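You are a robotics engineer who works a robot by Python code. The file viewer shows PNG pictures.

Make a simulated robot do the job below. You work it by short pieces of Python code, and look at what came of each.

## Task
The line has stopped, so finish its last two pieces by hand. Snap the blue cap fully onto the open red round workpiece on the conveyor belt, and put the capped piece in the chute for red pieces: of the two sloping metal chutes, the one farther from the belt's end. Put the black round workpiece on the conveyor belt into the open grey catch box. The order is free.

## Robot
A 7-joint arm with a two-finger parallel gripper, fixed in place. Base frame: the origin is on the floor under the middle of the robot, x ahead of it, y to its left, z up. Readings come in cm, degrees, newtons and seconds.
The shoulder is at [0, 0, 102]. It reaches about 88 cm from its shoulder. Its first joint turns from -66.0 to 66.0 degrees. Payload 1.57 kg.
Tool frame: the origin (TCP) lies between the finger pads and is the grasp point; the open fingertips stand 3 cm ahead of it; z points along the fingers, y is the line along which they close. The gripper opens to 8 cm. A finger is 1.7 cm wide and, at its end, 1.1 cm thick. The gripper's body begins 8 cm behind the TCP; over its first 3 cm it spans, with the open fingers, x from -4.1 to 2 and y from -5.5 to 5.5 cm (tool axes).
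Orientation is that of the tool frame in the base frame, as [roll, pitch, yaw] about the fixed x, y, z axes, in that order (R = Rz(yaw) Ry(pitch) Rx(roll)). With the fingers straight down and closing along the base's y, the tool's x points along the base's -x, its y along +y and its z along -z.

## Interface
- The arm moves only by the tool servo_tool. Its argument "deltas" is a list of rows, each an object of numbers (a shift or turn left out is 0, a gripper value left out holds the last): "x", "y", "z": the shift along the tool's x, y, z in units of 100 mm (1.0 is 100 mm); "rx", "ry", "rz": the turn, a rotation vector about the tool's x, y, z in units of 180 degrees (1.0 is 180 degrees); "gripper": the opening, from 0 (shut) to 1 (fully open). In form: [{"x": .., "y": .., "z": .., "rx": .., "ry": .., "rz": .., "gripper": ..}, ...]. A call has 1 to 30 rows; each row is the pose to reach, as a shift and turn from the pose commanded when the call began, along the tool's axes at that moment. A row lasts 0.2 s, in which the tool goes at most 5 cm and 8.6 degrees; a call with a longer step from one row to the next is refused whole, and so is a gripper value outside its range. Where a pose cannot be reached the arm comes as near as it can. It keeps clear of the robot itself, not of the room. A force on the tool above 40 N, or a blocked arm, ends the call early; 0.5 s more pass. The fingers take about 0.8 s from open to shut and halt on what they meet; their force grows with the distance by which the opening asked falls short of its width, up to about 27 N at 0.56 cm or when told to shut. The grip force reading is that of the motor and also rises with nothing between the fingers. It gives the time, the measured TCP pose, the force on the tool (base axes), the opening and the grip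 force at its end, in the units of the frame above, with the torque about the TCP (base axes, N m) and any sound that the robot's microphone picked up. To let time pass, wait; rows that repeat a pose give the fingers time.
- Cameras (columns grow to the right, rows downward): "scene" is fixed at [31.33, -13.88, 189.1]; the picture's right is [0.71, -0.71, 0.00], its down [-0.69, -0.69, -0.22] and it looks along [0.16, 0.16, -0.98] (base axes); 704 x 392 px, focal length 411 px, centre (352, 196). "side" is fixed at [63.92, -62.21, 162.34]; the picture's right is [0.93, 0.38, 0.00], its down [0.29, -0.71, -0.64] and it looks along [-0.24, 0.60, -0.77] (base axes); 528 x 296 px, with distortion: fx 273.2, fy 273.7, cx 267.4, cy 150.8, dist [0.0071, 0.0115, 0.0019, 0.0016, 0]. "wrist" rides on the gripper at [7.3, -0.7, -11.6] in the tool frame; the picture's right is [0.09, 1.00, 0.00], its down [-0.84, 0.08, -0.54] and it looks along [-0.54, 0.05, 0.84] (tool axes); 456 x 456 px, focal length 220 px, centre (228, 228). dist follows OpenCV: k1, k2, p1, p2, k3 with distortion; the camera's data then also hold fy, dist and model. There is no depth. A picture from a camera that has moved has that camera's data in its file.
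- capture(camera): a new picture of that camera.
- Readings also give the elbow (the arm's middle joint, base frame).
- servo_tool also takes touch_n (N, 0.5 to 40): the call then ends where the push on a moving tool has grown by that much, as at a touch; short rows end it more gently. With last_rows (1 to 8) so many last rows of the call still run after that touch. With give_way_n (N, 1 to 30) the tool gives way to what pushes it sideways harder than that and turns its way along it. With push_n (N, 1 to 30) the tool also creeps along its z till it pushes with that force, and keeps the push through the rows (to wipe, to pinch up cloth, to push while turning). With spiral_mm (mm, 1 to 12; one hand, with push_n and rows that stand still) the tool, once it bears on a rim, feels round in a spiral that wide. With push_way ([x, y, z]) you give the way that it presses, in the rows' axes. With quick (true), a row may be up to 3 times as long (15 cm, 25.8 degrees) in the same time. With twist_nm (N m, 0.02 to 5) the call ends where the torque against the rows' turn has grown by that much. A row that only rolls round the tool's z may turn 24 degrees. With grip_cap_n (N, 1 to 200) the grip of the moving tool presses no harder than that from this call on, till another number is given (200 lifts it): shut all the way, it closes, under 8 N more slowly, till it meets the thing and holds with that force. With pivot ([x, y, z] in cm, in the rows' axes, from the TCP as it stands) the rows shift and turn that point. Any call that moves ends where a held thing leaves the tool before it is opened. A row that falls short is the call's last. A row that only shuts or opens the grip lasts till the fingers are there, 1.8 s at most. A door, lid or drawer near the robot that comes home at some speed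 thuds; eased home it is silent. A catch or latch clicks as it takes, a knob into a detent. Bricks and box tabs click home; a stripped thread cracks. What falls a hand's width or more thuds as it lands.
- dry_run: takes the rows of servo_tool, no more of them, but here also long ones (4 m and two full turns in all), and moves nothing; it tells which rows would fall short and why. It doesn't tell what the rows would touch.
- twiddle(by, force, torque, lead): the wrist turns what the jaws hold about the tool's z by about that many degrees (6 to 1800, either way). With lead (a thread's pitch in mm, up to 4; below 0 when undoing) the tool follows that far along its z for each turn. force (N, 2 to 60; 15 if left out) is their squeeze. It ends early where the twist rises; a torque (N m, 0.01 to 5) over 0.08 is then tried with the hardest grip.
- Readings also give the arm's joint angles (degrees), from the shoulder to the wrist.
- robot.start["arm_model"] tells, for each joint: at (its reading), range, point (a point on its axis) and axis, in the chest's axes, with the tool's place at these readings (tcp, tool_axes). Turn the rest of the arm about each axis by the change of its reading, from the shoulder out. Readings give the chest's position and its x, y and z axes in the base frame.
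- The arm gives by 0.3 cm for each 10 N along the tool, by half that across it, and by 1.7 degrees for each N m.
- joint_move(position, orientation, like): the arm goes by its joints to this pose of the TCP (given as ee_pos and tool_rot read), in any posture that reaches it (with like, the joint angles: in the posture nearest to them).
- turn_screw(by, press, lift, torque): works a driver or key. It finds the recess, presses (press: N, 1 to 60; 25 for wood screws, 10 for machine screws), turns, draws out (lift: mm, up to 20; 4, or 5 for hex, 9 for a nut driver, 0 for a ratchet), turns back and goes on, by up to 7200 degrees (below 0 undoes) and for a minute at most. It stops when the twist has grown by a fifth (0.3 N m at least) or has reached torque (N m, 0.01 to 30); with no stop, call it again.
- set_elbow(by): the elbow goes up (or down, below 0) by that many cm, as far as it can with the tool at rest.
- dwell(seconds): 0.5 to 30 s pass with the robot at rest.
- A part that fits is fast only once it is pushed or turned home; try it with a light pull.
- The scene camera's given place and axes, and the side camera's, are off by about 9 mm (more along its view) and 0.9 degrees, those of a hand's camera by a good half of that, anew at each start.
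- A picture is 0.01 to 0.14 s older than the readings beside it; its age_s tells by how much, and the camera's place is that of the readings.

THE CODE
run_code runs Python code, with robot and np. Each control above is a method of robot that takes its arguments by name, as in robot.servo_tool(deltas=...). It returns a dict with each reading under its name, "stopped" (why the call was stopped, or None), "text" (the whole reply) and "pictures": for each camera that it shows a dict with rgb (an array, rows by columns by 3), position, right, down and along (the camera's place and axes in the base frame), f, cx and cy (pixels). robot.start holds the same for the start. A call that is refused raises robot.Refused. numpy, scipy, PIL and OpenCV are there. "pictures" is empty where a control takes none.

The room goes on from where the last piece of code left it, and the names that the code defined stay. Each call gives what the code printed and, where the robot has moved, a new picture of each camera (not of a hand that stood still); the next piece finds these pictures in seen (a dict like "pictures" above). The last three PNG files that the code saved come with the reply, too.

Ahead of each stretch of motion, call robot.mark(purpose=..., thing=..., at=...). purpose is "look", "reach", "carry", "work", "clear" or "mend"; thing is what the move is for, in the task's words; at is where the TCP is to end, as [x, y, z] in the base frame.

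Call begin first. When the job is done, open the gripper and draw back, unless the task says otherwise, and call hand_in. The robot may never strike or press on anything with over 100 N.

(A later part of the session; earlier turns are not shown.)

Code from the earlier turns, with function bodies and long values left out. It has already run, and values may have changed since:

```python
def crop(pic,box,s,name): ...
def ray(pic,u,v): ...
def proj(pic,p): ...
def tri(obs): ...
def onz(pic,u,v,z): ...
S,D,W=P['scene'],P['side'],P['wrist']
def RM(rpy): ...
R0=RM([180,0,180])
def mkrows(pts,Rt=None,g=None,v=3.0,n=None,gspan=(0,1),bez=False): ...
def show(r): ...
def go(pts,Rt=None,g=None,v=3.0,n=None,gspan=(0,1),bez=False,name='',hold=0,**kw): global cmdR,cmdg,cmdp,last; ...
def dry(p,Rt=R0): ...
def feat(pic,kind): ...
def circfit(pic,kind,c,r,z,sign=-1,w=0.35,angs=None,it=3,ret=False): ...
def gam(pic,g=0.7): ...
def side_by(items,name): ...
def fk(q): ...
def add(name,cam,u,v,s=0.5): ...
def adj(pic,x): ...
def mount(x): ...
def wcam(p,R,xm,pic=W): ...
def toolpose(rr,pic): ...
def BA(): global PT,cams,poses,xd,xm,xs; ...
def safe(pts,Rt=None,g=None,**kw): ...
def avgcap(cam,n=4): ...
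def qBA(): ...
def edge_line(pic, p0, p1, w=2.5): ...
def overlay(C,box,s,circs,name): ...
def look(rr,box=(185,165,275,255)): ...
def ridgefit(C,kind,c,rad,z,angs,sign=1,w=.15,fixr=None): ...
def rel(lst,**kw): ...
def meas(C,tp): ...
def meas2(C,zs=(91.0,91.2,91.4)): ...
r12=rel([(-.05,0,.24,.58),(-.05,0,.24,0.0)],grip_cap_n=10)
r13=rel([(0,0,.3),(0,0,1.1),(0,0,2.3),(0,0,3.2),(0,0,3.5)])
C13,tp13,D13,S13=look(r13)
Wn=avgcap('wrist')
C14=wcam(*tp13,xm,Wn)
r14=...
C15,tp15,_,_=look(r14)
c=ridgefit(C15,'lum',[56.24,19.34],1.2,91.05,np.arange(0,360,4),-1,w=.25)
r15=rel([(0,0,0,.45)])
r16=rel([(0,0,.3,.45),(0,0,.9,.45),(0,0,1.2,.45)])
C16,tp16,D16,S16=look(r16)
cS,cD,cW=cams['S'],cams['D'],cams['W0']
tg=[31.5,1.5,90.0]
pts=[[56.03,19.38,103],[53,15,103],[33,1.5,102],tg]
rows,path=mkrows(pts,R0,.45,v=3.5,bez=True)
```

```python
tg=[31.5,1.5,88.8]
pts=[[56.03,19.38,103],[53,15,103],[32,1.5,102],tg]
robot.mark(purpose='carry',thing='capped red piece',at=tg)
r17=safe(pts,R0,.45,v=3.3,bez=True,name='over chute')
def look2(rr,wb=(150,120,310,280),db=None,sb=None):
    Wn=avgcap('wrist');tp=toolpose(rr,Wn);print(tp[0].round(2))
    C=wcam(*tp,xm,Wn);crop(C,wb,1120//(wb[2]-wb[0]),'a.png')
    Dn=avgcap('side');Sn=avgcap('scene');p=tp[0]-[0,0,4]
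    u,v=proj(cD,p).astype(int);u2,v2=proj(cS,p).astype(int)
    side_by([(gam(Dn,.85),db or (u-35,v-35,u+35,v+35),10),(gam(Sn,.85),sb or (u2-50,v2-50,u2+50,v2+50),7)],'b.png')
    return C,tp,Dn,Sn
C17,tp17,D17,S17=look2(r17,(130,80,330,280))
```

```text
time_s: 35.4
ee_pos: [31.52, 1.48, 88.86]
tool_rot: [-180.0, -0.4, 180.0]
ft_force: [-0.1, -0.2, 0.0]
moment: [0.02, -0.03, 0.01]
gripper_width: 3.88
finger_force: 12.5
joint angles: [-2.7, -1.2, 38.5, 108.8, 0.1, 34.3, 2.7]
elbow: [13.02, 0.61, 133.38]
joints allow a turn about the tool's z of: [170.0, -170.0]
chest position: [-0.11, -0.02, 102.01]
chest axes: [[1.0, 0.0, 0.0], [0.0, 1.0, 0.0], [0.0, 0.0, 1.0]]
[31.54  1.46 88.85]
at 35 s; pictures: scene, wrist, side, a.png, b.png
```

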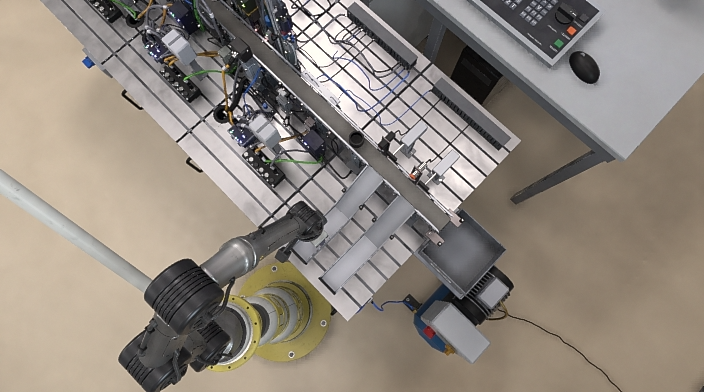

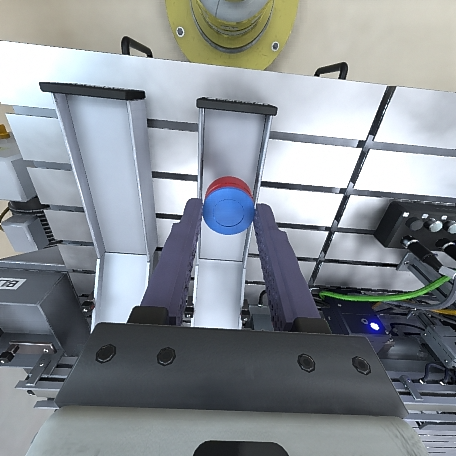

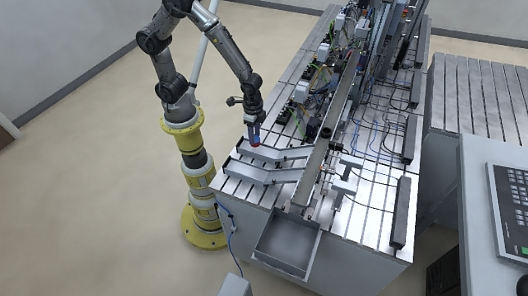

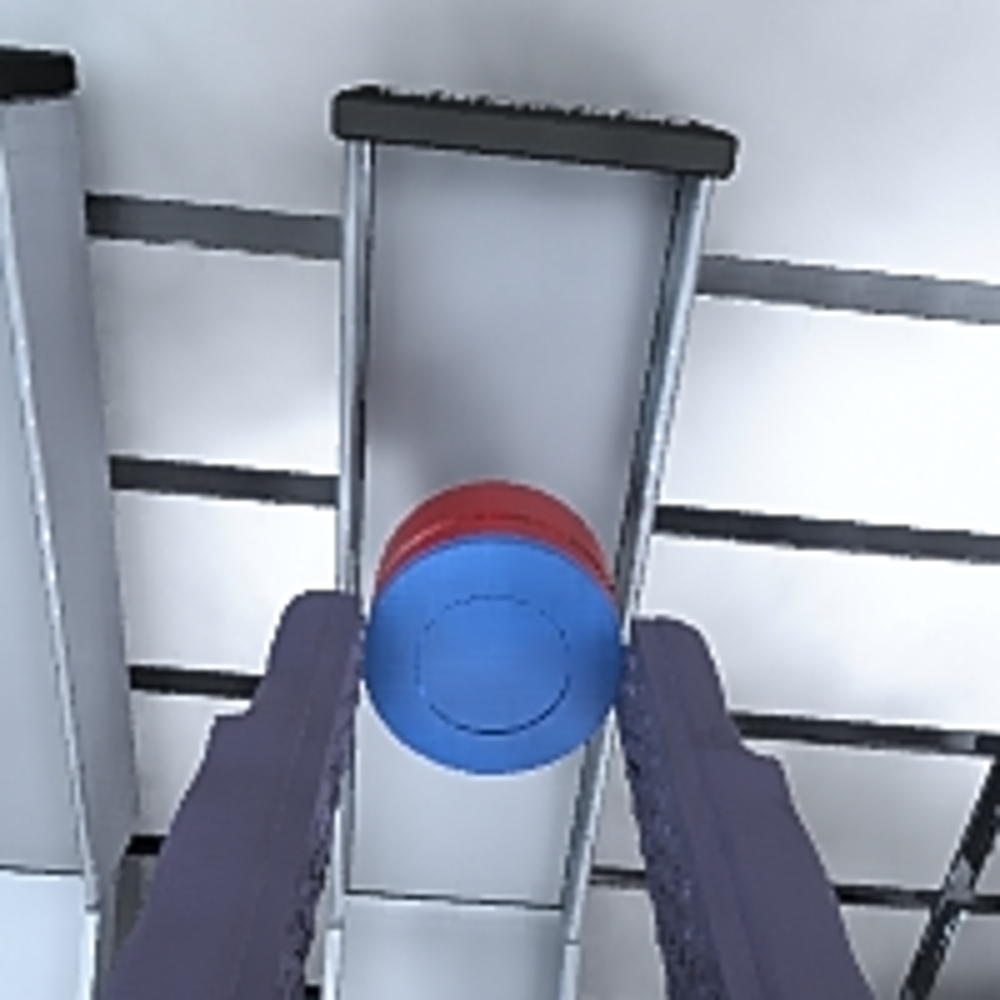

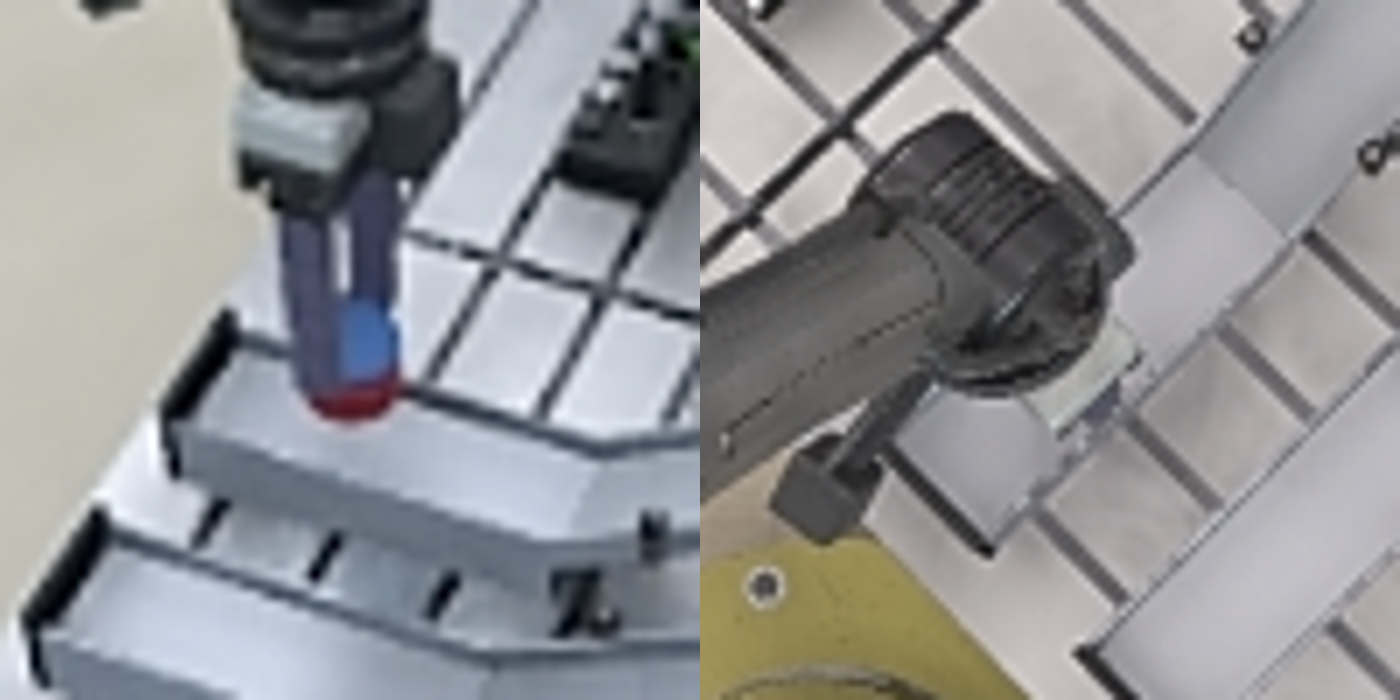

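```python
a=onz(C17,130+366/5,80+430/5,80.2);b=onz(C17,130+634/5,80+455/5,80.2);print(a,b)
print(tri([(C17,130+560/5,80+908/5),(cW,150+256/5,665/5)]),tri([(C17,130+347/5,80+890/5),(cW,150+126/5,657/5)]))
yc=(a[1]+b[1])/2-0.02;print(yc);assert abs(yc-1.5)<.5
cmdp=tp17[0].copy()
tg=[31.5,yc,85.2]
robot.mark(purpose='carry',thing='capped red piece',at=[31.5,float(yc),86.0])
r18=safe([tg],R0,.45,n=14,name='into chute',touch_n=2.5)
C18,tp18,D18,S18=look2(r18,(130,80,330,280))
```

```text
[29.99 -0.99 80.2 ] [30.    4.02 80.2 ]
(array([41.05,  4.02, 80.26]), [0.01, 0.01]) (array([41.31, -1.1 , 79.83]), [0.02, 0.02])
1.4949999999999997
time_s: 38.4
ee_pos: [31.46, 1.44, 85.85]
tool_rot: [180.0, -0.4, -180.0]
ft_force: [0.0, 0.5, 0.4]
moment: [0.0, -0.05, 0.02]
gripper_width: 3.88
finger_force: 12.8
joint angles: [-2.7, 1.4, 41.5, 108.4, 0.0, 29.0, 2.7]
elbow: [15.17, 0.43, 132.29]
joints allow a turn about the tool's z of: [170.0, -170.0]
chest position: [-0.11, -0.02, 102.01]
chest axes: [[1.0, 0.0, 0.0], [0.0, 1.0, 0.0], [0.0, 0.0, 1.0]]
stopped in row 12: the force on the tool changed by as much as was asked; the commanded pose now lies on the row's line, as far along as the tool got
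[31.42  1.46 85.87]
at 38 s; pictures: scene, wrist, side, a.png, b.png
```

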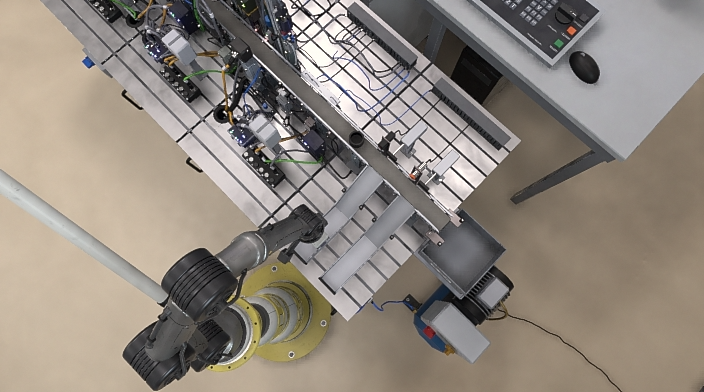

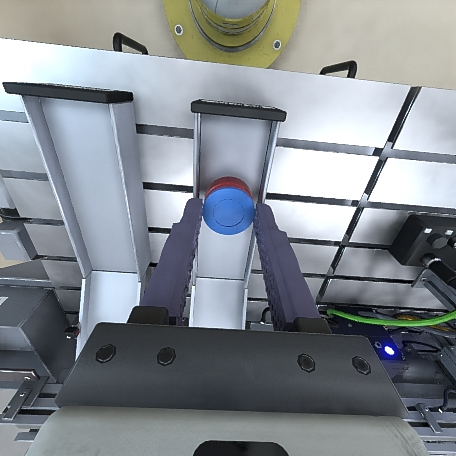

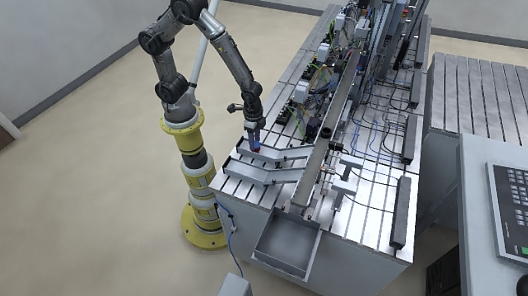

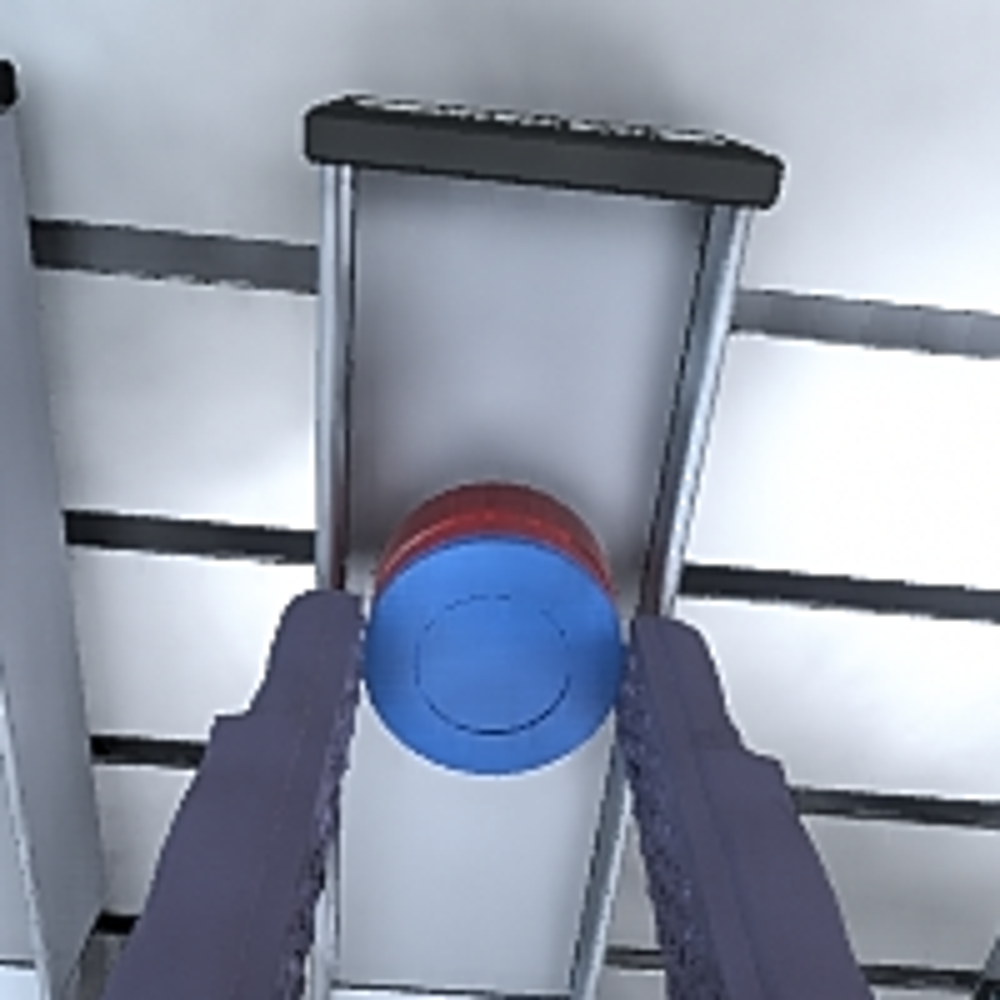

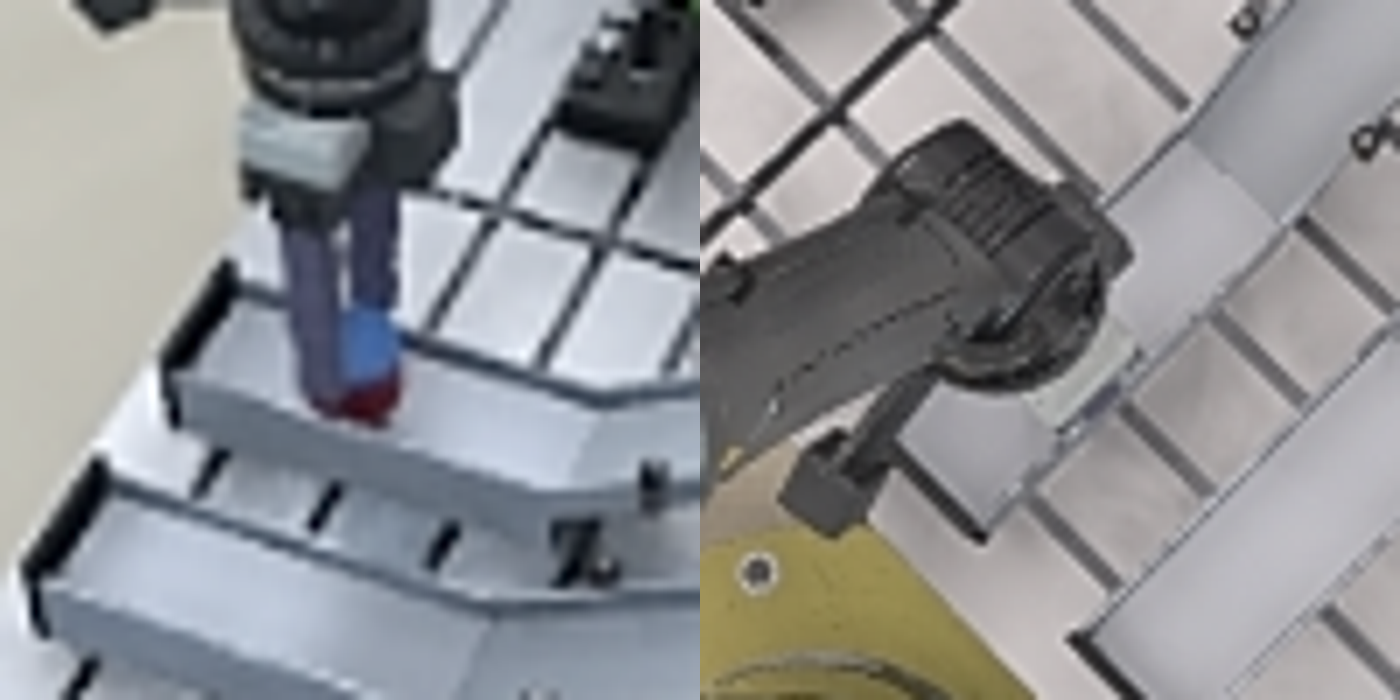

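```python
cmdp=np.array([31.44,1.45,85.86]);cmdR=tp18[1]
robot.mark(purpose='clear',thing='capped red piece',at=[31.5,1.5,88.4])
r19=rel([(0,0,0,.68),(0,0,.7,.7),(0,0,2.5,.7)])
cmdp=cmdp+[0,0,2.5];cmdg=.7
tg=[55.9,11.05,96.0]
pts=[[32,1.7,99],[54,10.5,103],tg]
print(mkrows(pts,R0,.72,v=4,bez=True)[1].round(1))
robot.mark(purpose='reach',thing='black workpiece',at=tg)
r20=safe(pts,R0,.72,v=4,bez=True,name='over black')
C20,tp20,D20,S20=look2(r20,(150,130,310,290))
print(circfit(C20,'lum',PT['blk'][:2],1.5,90.62,sign=1,w=.3))
side_by([(gam(D20,.85),(240,185,335,290),7),(gam(S20,.85),(405,195,515,305),7)],'c.png')
```

```text
time_s: 39.6
ee_pos: [31.32, 1.5, 88.35]
tool_rot: [180.0, -0.4, -180.0]
ft_force: [-1.0, 1.2, 0.9]
moment: [0.0, -0.04, -0.01]
gripper_width: 5.49
finger_force: 0.1
joint angles: [-2.7, -1.0, 39.1, 109.0, 0.0, 33.2, 2.7]
elbow: [13.4, 0.32, 133.21]
joints allow a turn about the tool's z of: [170.0, -170.0]
chest position: [-0.11, -0.02, 102.01]
chest axes: [[1.0, 0.0, 0.0], [0.0, 1.0, 0.0], [0.0, 0.0, 1.0]]
[[31.5  1.5 88.9]
 [31.8  1.6 90.4]
 [32.8  2.  92.4]
 [34.7  2.8 94.6]
 [37.3  3.8 96.4]
 [40.4  5.  97.9]
 [43.8  6.4 98.9]
 [47.1  7.7 99.4]
 [50.3  8.9 99.4]
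 [52.9 10.  98.8]
 [54.8 10.7 97.7]
 [55.7 11.  96.5]
 [55.9 11.  96. ]]
time_s: 42.6
ee_pos: [55.98, 11.24, 96.14]
tool_rot: [179.7, 0.0, 179.8]
ft_force: [0.8, 0.0, -0.3]
moment: [-0.01, 0.0, -0.02]
gripper_width: 5.79
finger_force: 0.1
joint angles: [-11.2, 40.5, 13.4, 54.5, 0.3, 71.6, 11.2]
elbow: [28.4, 5.7, 124.52]
joints allow a turn about the tool's z of: [160.0, -180.0]
chest position: [-0.11, -0.02, 102.01]
chest axes: [[1.0, 0.0, 0.0], [0.0, 1.0, 0.0], [0.0, 0.0, 1.0]]
[55.99 11.25 96.11]
(array([56.132, 11.052]), np.float64(1.537), 0.013, array([225.5 , 198.65]))
at 43 s; pictures: scene, wrist, side, a.png, b.png, c.png
```

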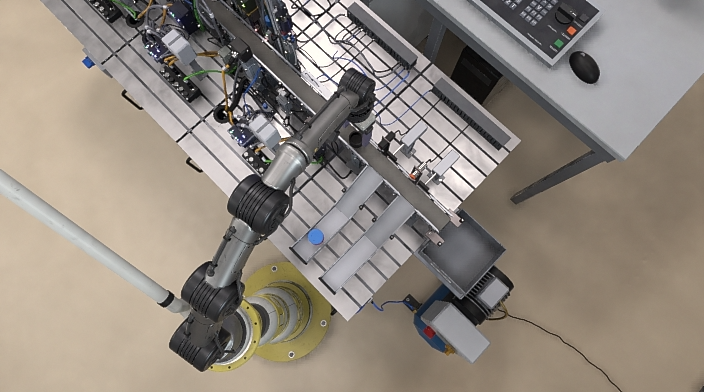

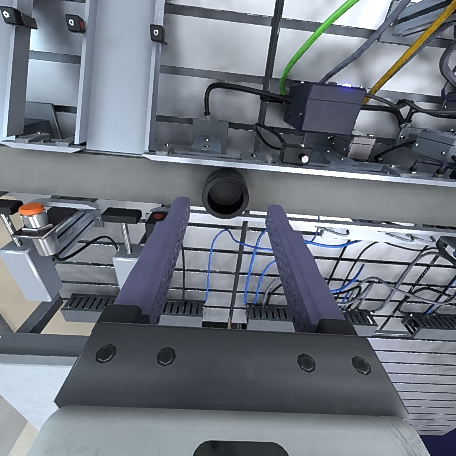

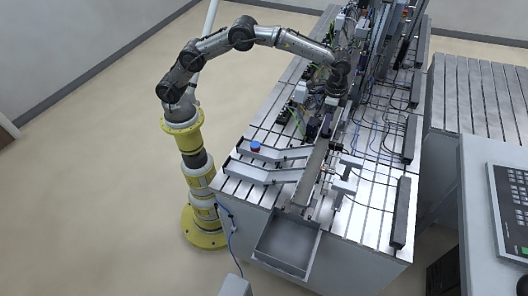

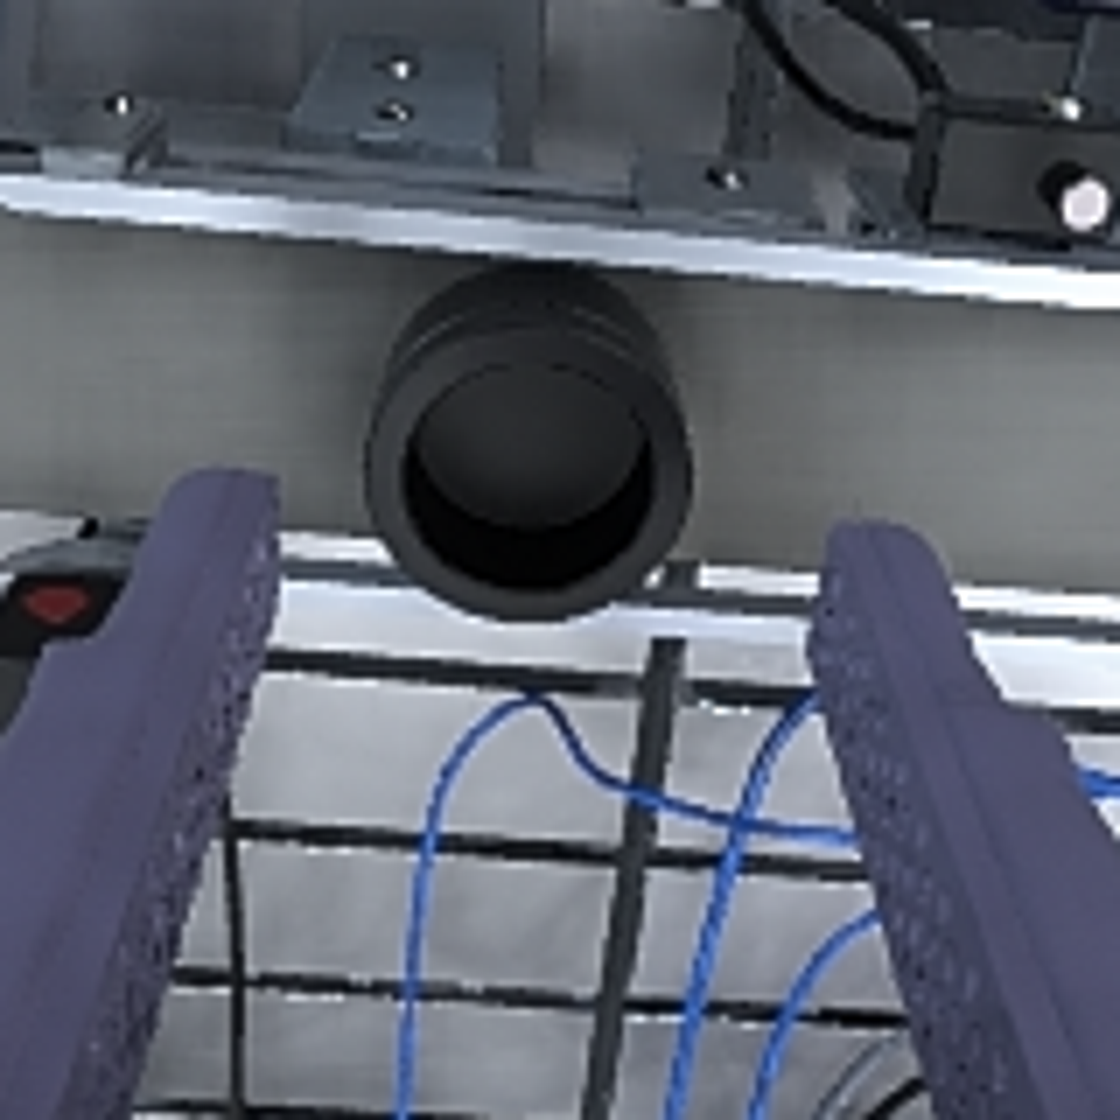

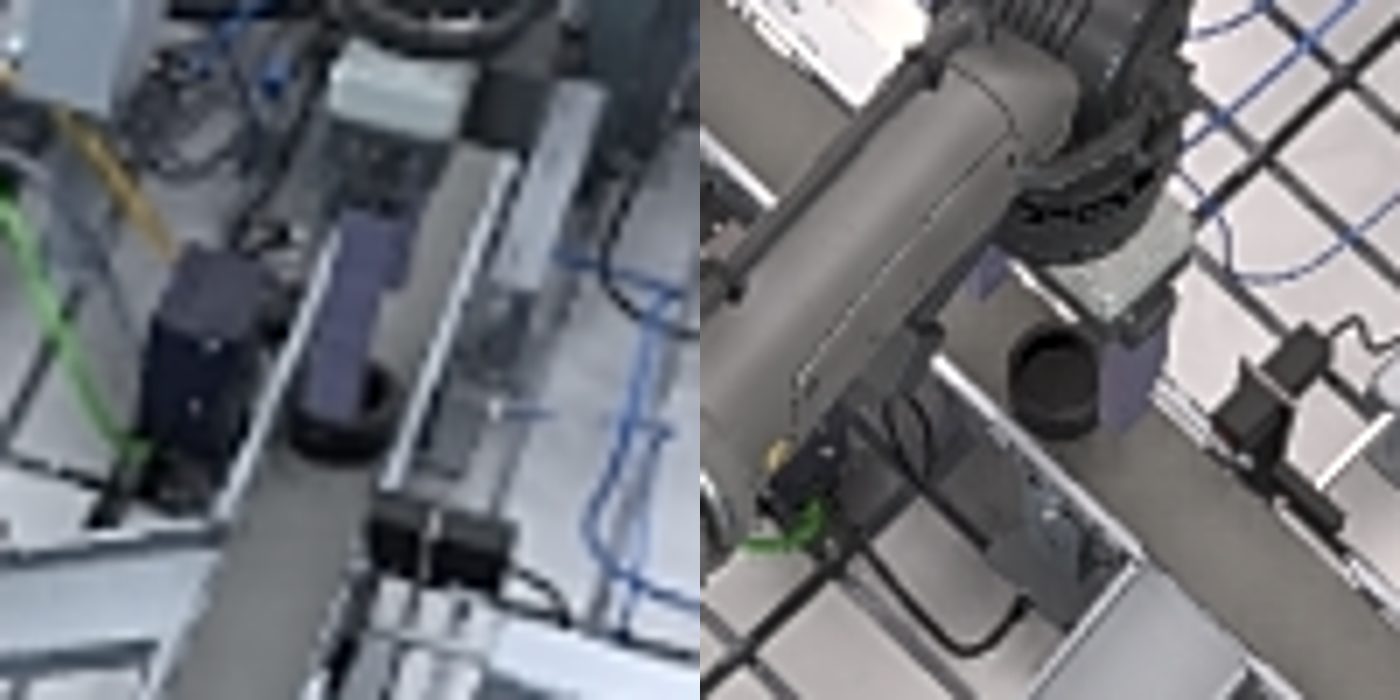

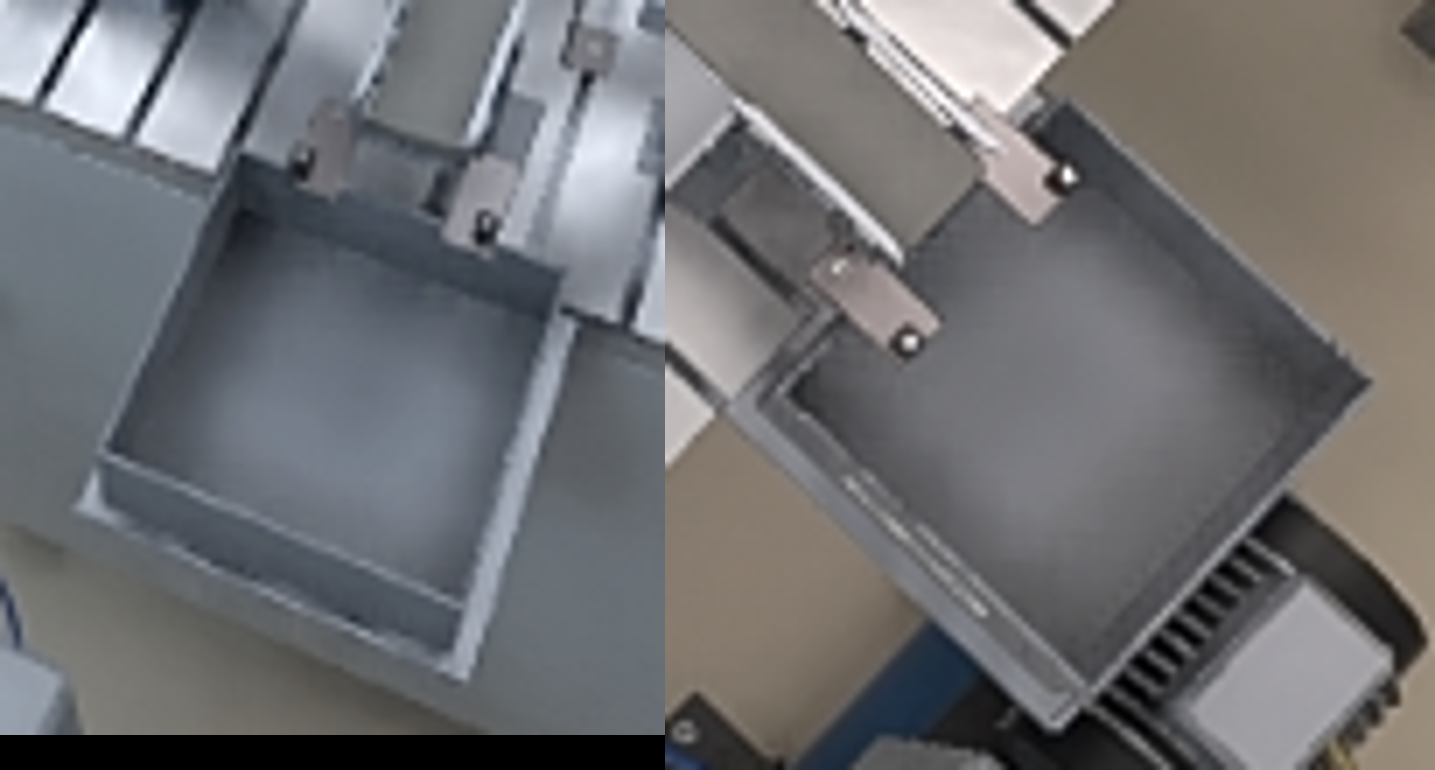

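```python
cmdp=tp20[0].copy();cmdR=tp20[1]
tg=[55.92,11.05,92.4]
robot.mark(purpose='reach',thing='black workpiece',at=tg)
r21=safe([tg],R0,.68,n=6,name='at black',touch_n=4)
assert not r21['stopped']
r22=rel([(0,0,0,0.0)]);cmdg=0.0
for nm,o in {
'rim far -y':[(cD,240+462/7,185+607/7),(cS,405+(1371-665)/7,195+380/7)],
'rim near -y':[(cD,240+104/7,185+453/7),(cS,405+(1083-665)/7,195+697/7)],
'rim far +y':[(cD,240+562/7,185+270/7),(cS,405+(1066-665)/7,195+103/7)],
'rim near +y':[(cD,240+238/7,185+150/7),(cS,405+(783-665)/7,195+398/7)],
'shelf':[(cD,240+78/7,185+511/7),(cS,405+(1056-665)/7,195+733/7)],
}.items(): print(nm,*tri(o))
tg=[55.7,-28.6,85.0]
pts=[[55.92,11.05,104],[55.9,5,101],[55.7,-25,100],[55.7,-30.5,104],[55.7,-28.6,96],tg]
rows,path=mkrows(pts,R0,0.0,v=4,bez=True);print(path.round(1));print(robot.dry_run(deltas=rows)['text'],dry([55.7,-28.6,80.5])['text'])
```

```text
time_s: 44.6
ee_pos: [55.72, 10.86, 92.3]
tool_rot: [-179.6, 0.0, -179.6]
ft_force: [-0.4, 0.2, -0.7]
moment: [-0.01, -0.01, -0.05]
gripper_width: 5.48
finger_force: 0.1
joint angles: [-11.2, 40.8, 16.2, 56.9, -0.4, 66.3, 11.0]
elbow: [28.62, 5.57, 123.54]
joints allow a turn about the tool's z of: [160.0, -180.0]
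chest position: [-0.11, -0.02, 102.01]
chest axes: [[1.0, 0.0, 0.0], [0.0, 1.0, 0.0], [0.0, 0.0, 1.0]]
time_s: 45.5
ee_pos: [55.72, 10.88, 92.31]
tool_rot: [-179.6, 0.0, -179.6]
ft_force: [-0.2, -0.5, -0.3]
mean force: [-0.27, -0.28, -0.05]
moment: [0.01, -0.02, 0.0]
gripper_width: 3.89
finger_force: 26.8
joint angles: [-11.2, 40.8, 16.2, 56.8, -0.4, 66.3, 11.0]
elbow: [28.62, 5.57, 123.54]
joints allow a turn about the tool's z of: [160.0, -180.0]
chest position: [-0.11, -0.02, 102.01]
chest axes: [[1.0, 0.0, 0.0], [0.0, 1.0, 0.0], [0.0, 0.0, 1.0]]
rim far -y [ 63.91 -35.75  82.2 ] [0.05, 0.05]
rim near -y [ 48.04 -35.74  82.07] [0.14, 0.14]
rim far +y [ 63.67 -20.74  82.82] [0.06, 0.06]
rim near +y [ 48.15 -20.7   82.65] [0.1, 0.1]
shelf [ 47.12 -36.89  77.14] [0.11, 0.11]
[[ 55.9  11.   92.7]
 [ 55.9  11.   93.7]
 [ 55.9  10.8  95.3]
 [ 55.9  10.1  97.2]
 [ 55.9   8.3  98.9]
 [ 55.9   5.6 100. ]
 [ 55.9   2.4 100.5]
 [ 55.9  -1.  100.9]
 [ 55.8  -4.7 101. ]
 [ 55.8  -8.5 101. ]
 [ 55.8 -12.3 101. ]
 [ 55.8 -16.2 100.8]
 [ 55.7 -20.  100.4]
 [ 55.7 -23.5  99.6]
 [ 55.7 -26.6  98. ]
 [ 55.7 -28.2  95.3]
 [ 55.7 -28.7  92.5]
 [ 55.7 -28.7  89.9]
 [ 55.7 -28.6  87.9]
 [ 55.7 -28.6  86.3]
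 [ 55.7 -28.6  85.3]
 [ 55.7 -28.6  85. ]]
every row is in reach every row is in reach
at 46 s; pictures: scene, wrist, side
```

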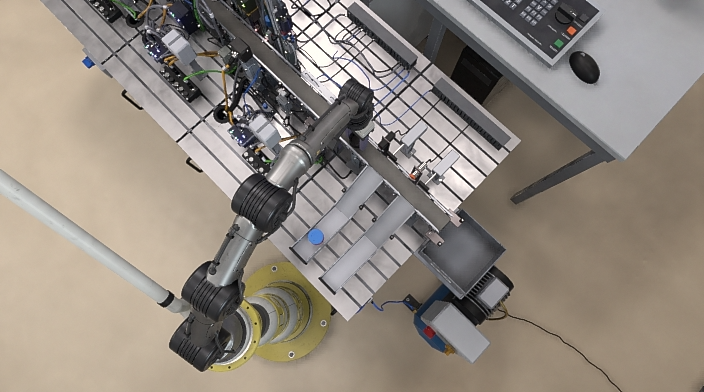

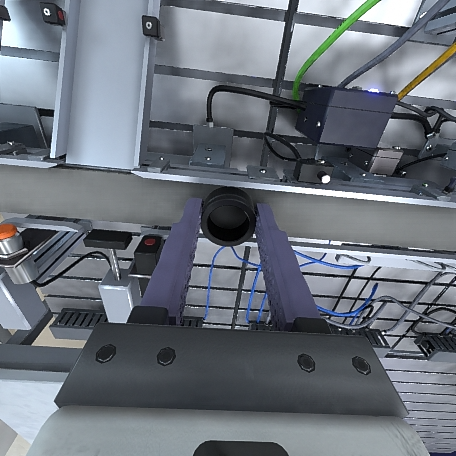

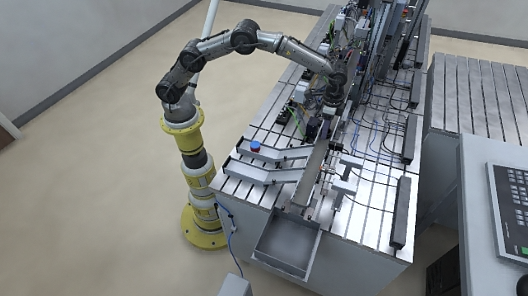

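```python
cmdp=np.array([55.76,10.9,92.33]);cmdR=RM([-179.7,0,-179.7])
pts=[[55.8,10.9,103],[55.8,5,100],[55.7,-25,99],[55.7,-30.5,103],[55.7,-28.6,96],tg]
robot.mark(purpose='carry',thing='black workpiece',at=tg)
r23=safe(pts,R0,0.0,v=4,bez=True,name='over box')
C23,tp23,D23,S23=look2(r23,(90,50,370,330))
```

```text
time_s: 50.0
ee_pos: [55.78, -28.62, 85.08]
tool_rot: [-179.8, 0.0, 180.0]
ft_force: [-1.0, 0.9, -0.6]
moment: [-0.02, 0.01, -0.02]
gripper_width: 3.89
finger_force: 26.2
joint angles: [27.1, 60.3, 10.9, 38.9, -0.2, 69.9, -27.0]
elbow: [30.68, -15.8, 114.5]
joints allow a turn about the tool's z of: [200.0, -140.0]
chest position: [-0.11, -0.02, 102.01]
chest axes: [[1.0, 0.0, 0.0], [0.0, 1.0, 0.0], [0.0, 0.0, 1.0]]
[ 55.76 -28.62  85.04]
at 50 s; pictures: scene, wrist, side, a.png, b.png
```

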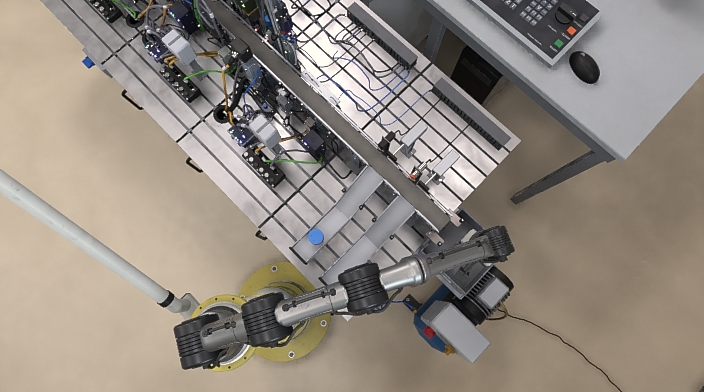

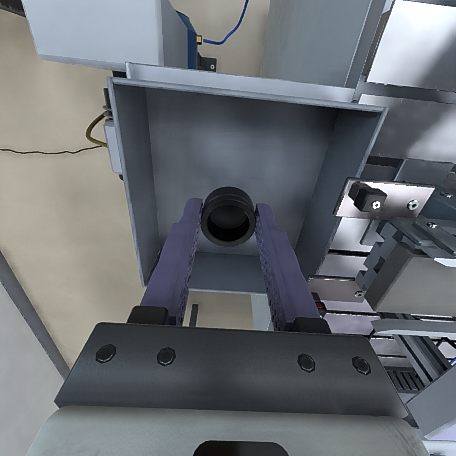

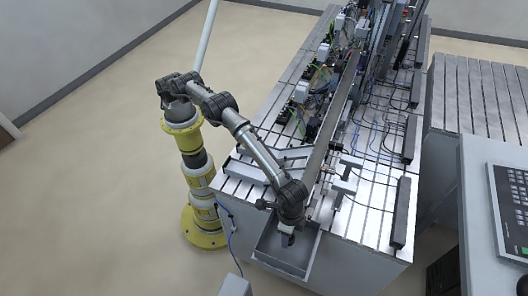

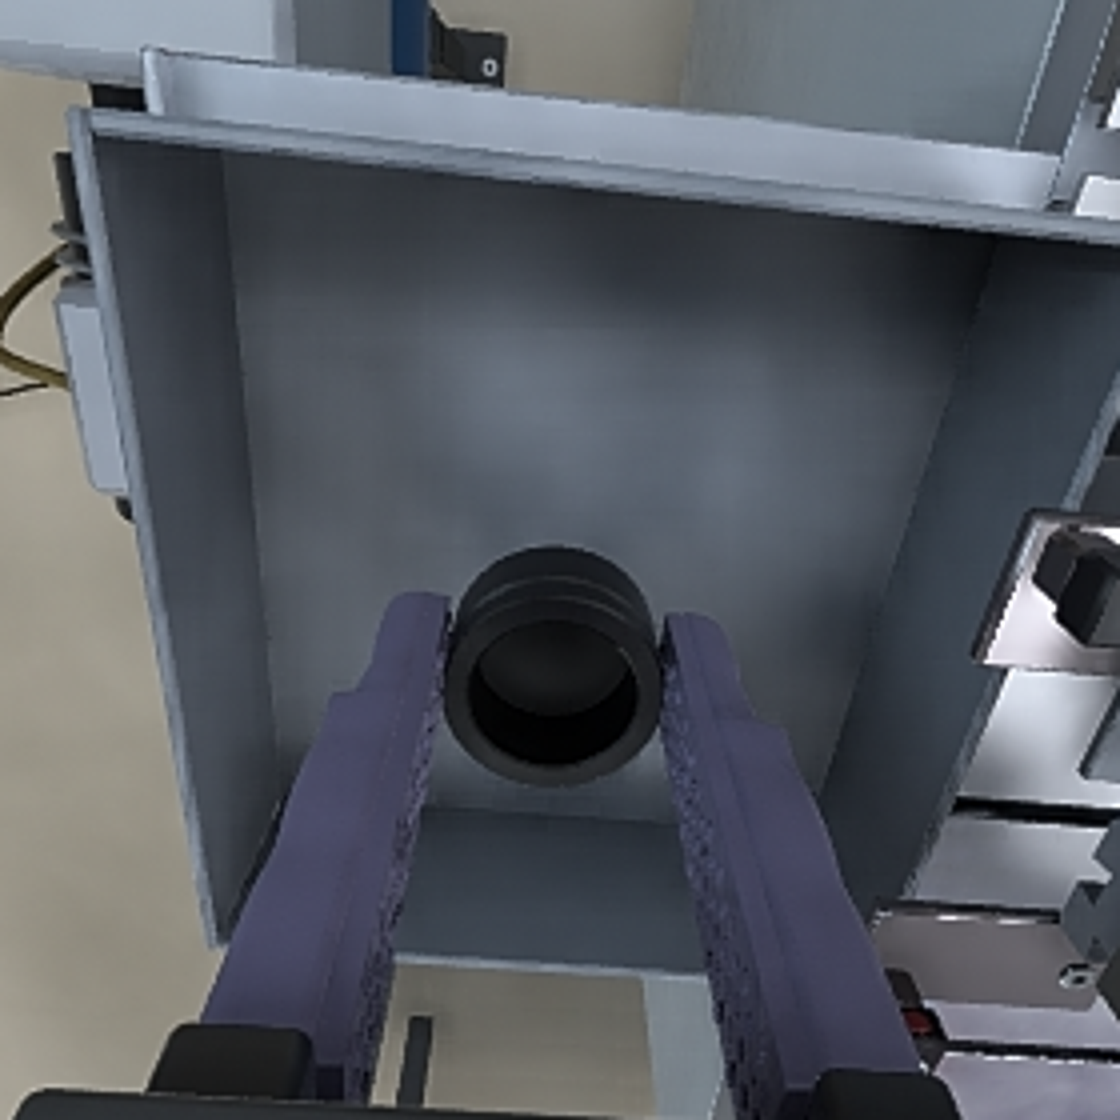

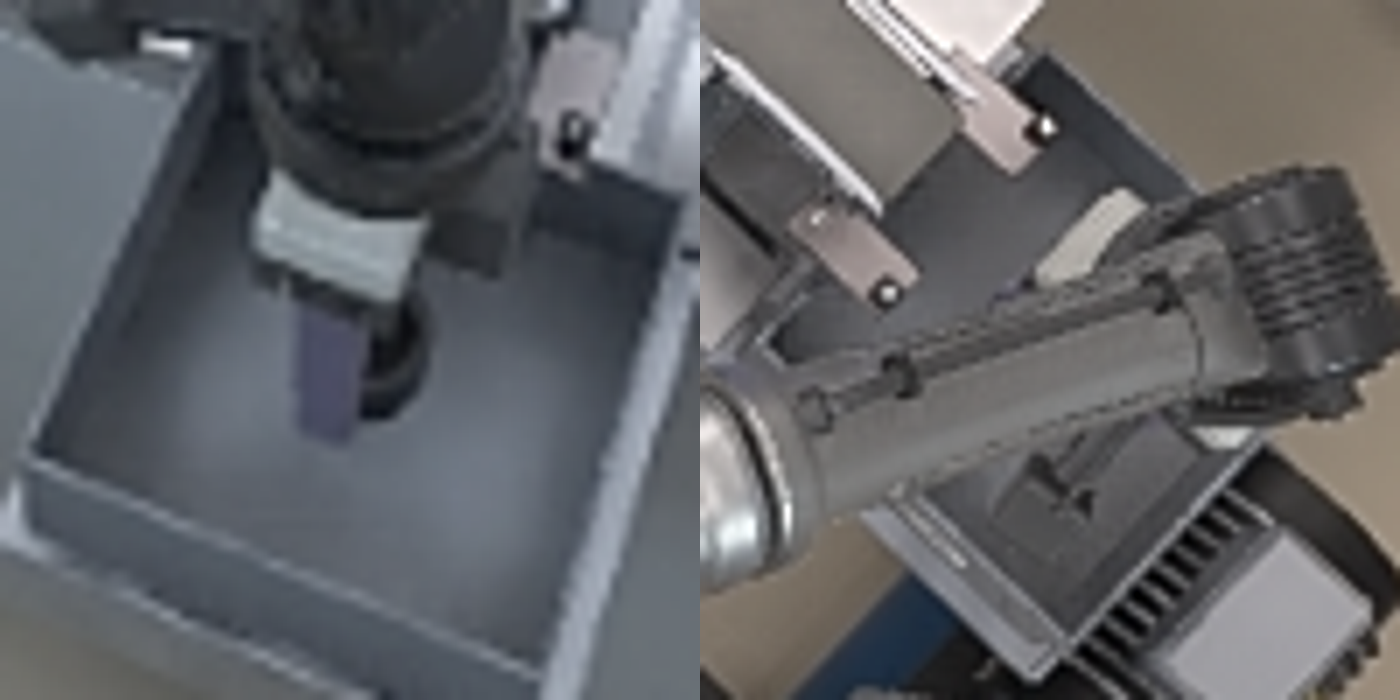

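```python
for z in (77,77.5,78,78.5): print(z,onz(C23,90+245/4,50+400/4,z),onz(C23,90+915/4,50+500/4,z))
print(onz(C23,90+122/4,50+400/4,82.5),onz(C23,90+1085/4,50+440/4,82.5))
tg=[55.7,-28.9,80.4]
robot.mark(purpose='carry',thing='black workpiece',at=[55.7,-28.9,81.5])
r24=safe([tg],R0,0.0,n=15,name='into box',touch_n=2.5)
C24,tp24,D24,S24=look2(r24,(90,50,370,330))
```

```text
77 [ 53.1  -35.56  77.  ] [ 53.93 -20.49  77.  ]
77.5 [ 52.97 -35.4   77.5 ] [ 53.78 -20.72  77.5 ]
78 [ 52.84 -35.24  78.  ] [ 53.63 -20.94  78.  ]
78.5 [ 52.71 -35.08  78.5 ] [ 53.48 -21.17  78.5 ]
[ 51.86 -35.71  82.5 ] [ 51.08 -20.6   82.5 ]
time_s: 53.4
ee_pos: [55.87, -28.98, 81.0]
tool_rot: [-179.8, 0.0, 180.0]
ft_force: [0.9, -0.6, -0.5]
moment: [0.0, -0.01, -0.02]
gripper_width: 3.89
finger_force: 27.0
joint angles: [27.3, 63.2, 12.3, 38.4, -0.2, 66.1, -27.2]
elbow: [31.23, -15.98, 112.25]
joints allow a turn about the tool's z of: [200.0, -140.0]
chest position: [-0.11, -0.02, 102.01]
chest axes: [[1.0, 0.0, 0.0], [0.0, 1.0, 0.0], [0.0, 0.0, 1.0]]
stopped in row 14: the force on the tool changed by as much as was asked; the commanded pose now lies on the row's line, as far along as the tool got
[ 55.88 -28.98  80.97]
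at 53 s; pictures: scene, wrist, side, a.png, b.png
```

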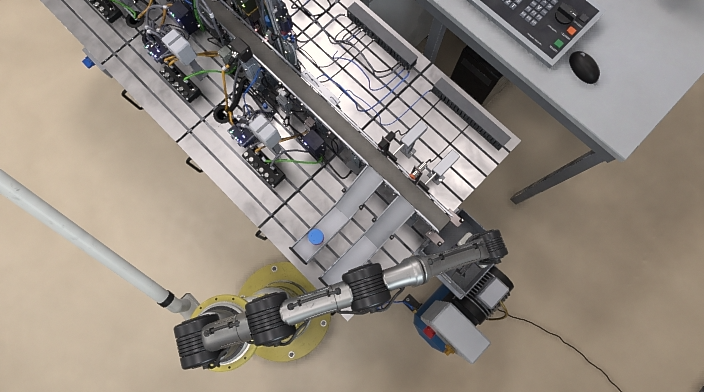

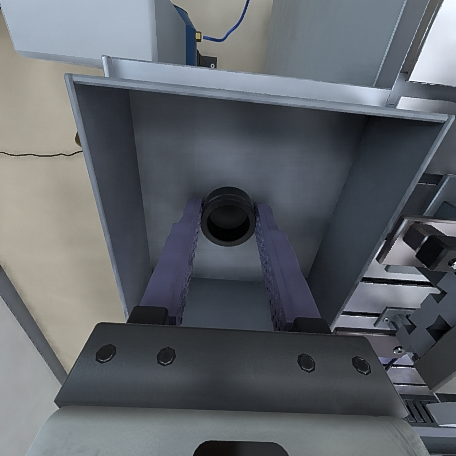

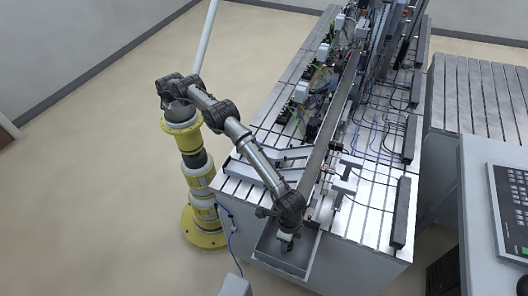

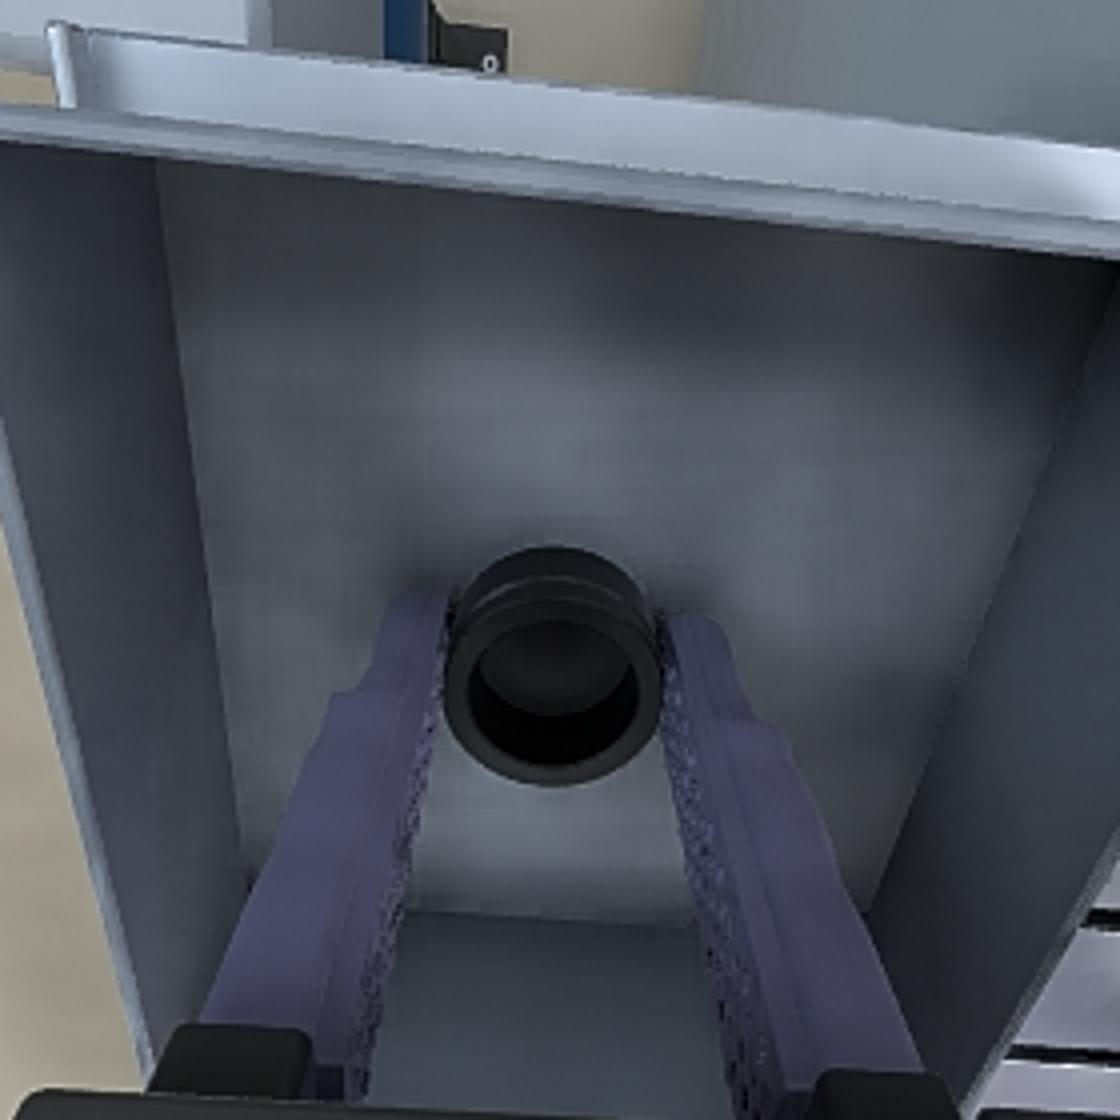

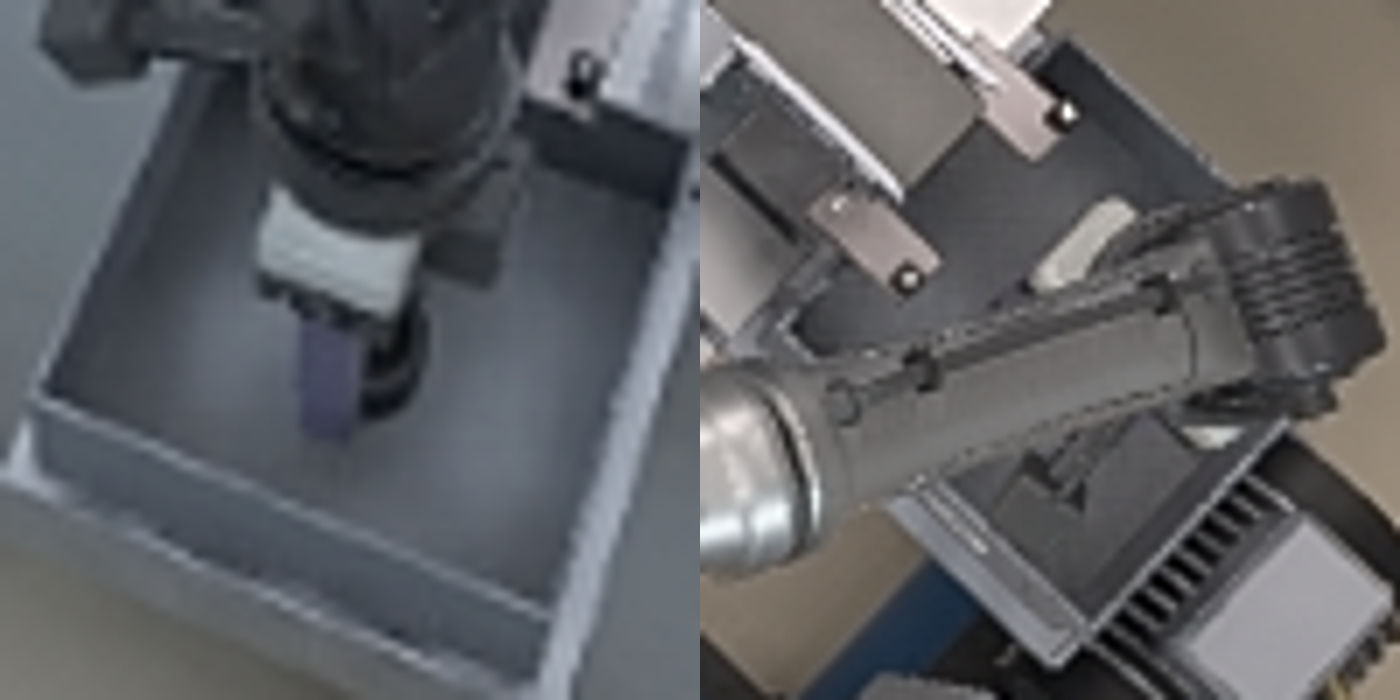

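```python
tg=[49.5,-25.5,106.0]
robot.mark(purpose='clear',thing='black workpiece',at=tg)
r25=rel([(0,0,0,.68)]);cmdg=.68
assert r25['gripper_width']>4.8
r26=safe([[55.85,-28.95,94],[55.85,-28.95,100],tg],None,1.0,v=4,gspan=(.65,1),bez=True,name='clear')
Wf=avgcap('wrist');Df=avgcap('side');Sf=avgcap('scene')
Cf=wcam(*toolpose(r26,Wf),xm,Wf)
crop(Wf,(100,40,456,280),4,'a.png')
side_by([(gam(D,.85),(215,90,375,290),4),(gam(Df,.85),(215,90,375,290),4)],'b.png')
side_by([(S,(270,80,520,330),3),(Sf,(270,80,520,330),3)],'c.png')
```

```text
time_s: 54.0
ee_pos: [55.87, -28.98, 80.98]
tool_rot: [-179.8, -0.1, 180.0]
ft_force: [0.3, -0.1, 0.3]
mean force: [-0.15, -0.13, 0.05]
moment: [0.0, -0.01, 0.0]
gripper_width: 5.41
finger_force: 0.1
joint angles: [27.3, 63.2, 12.3, 38.4, -0.2, 66.1, -27.2]
elbow: [31.23, -15.98, 112.25]
joints allow a turn about the tool's z of: [200.0, -140.0]
chest position: [-0.11, -0.02, 102.01]
chest axes: [[1.0, 0.0, 0.0], [0.0, 1.0, 0.0], [0.0, 0.0, 1.0]]
time_s: 56.6
ee_pos: [49.43, -25.35, 105.87]
tool_rot: [-179.6, 0.3, 179.8]
ft_force: [-0.4, 1.0, -0.2]
moment: [0.01, 0.02, 0.0]
gripper_width: 7.99
finger_force: 0.1
joint angles: [27.2, 37.2, 7.3, 50.6, -0.1, 84.5, -27.1]
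elbow: [23.44, -11.89, 127.95]
joints allow a turn about the tool's z of: [200.0, -140.0]
chest position: [-0.11, -0.02, 102.01]
chest axes: [[1.0, 0.0, 0.0], [0.0, 1.0, 0.0], [0.0, 0.0, 1.0]]
at 57 s; pictures: scene, wrist, side, a.png, b.png, c.png
```

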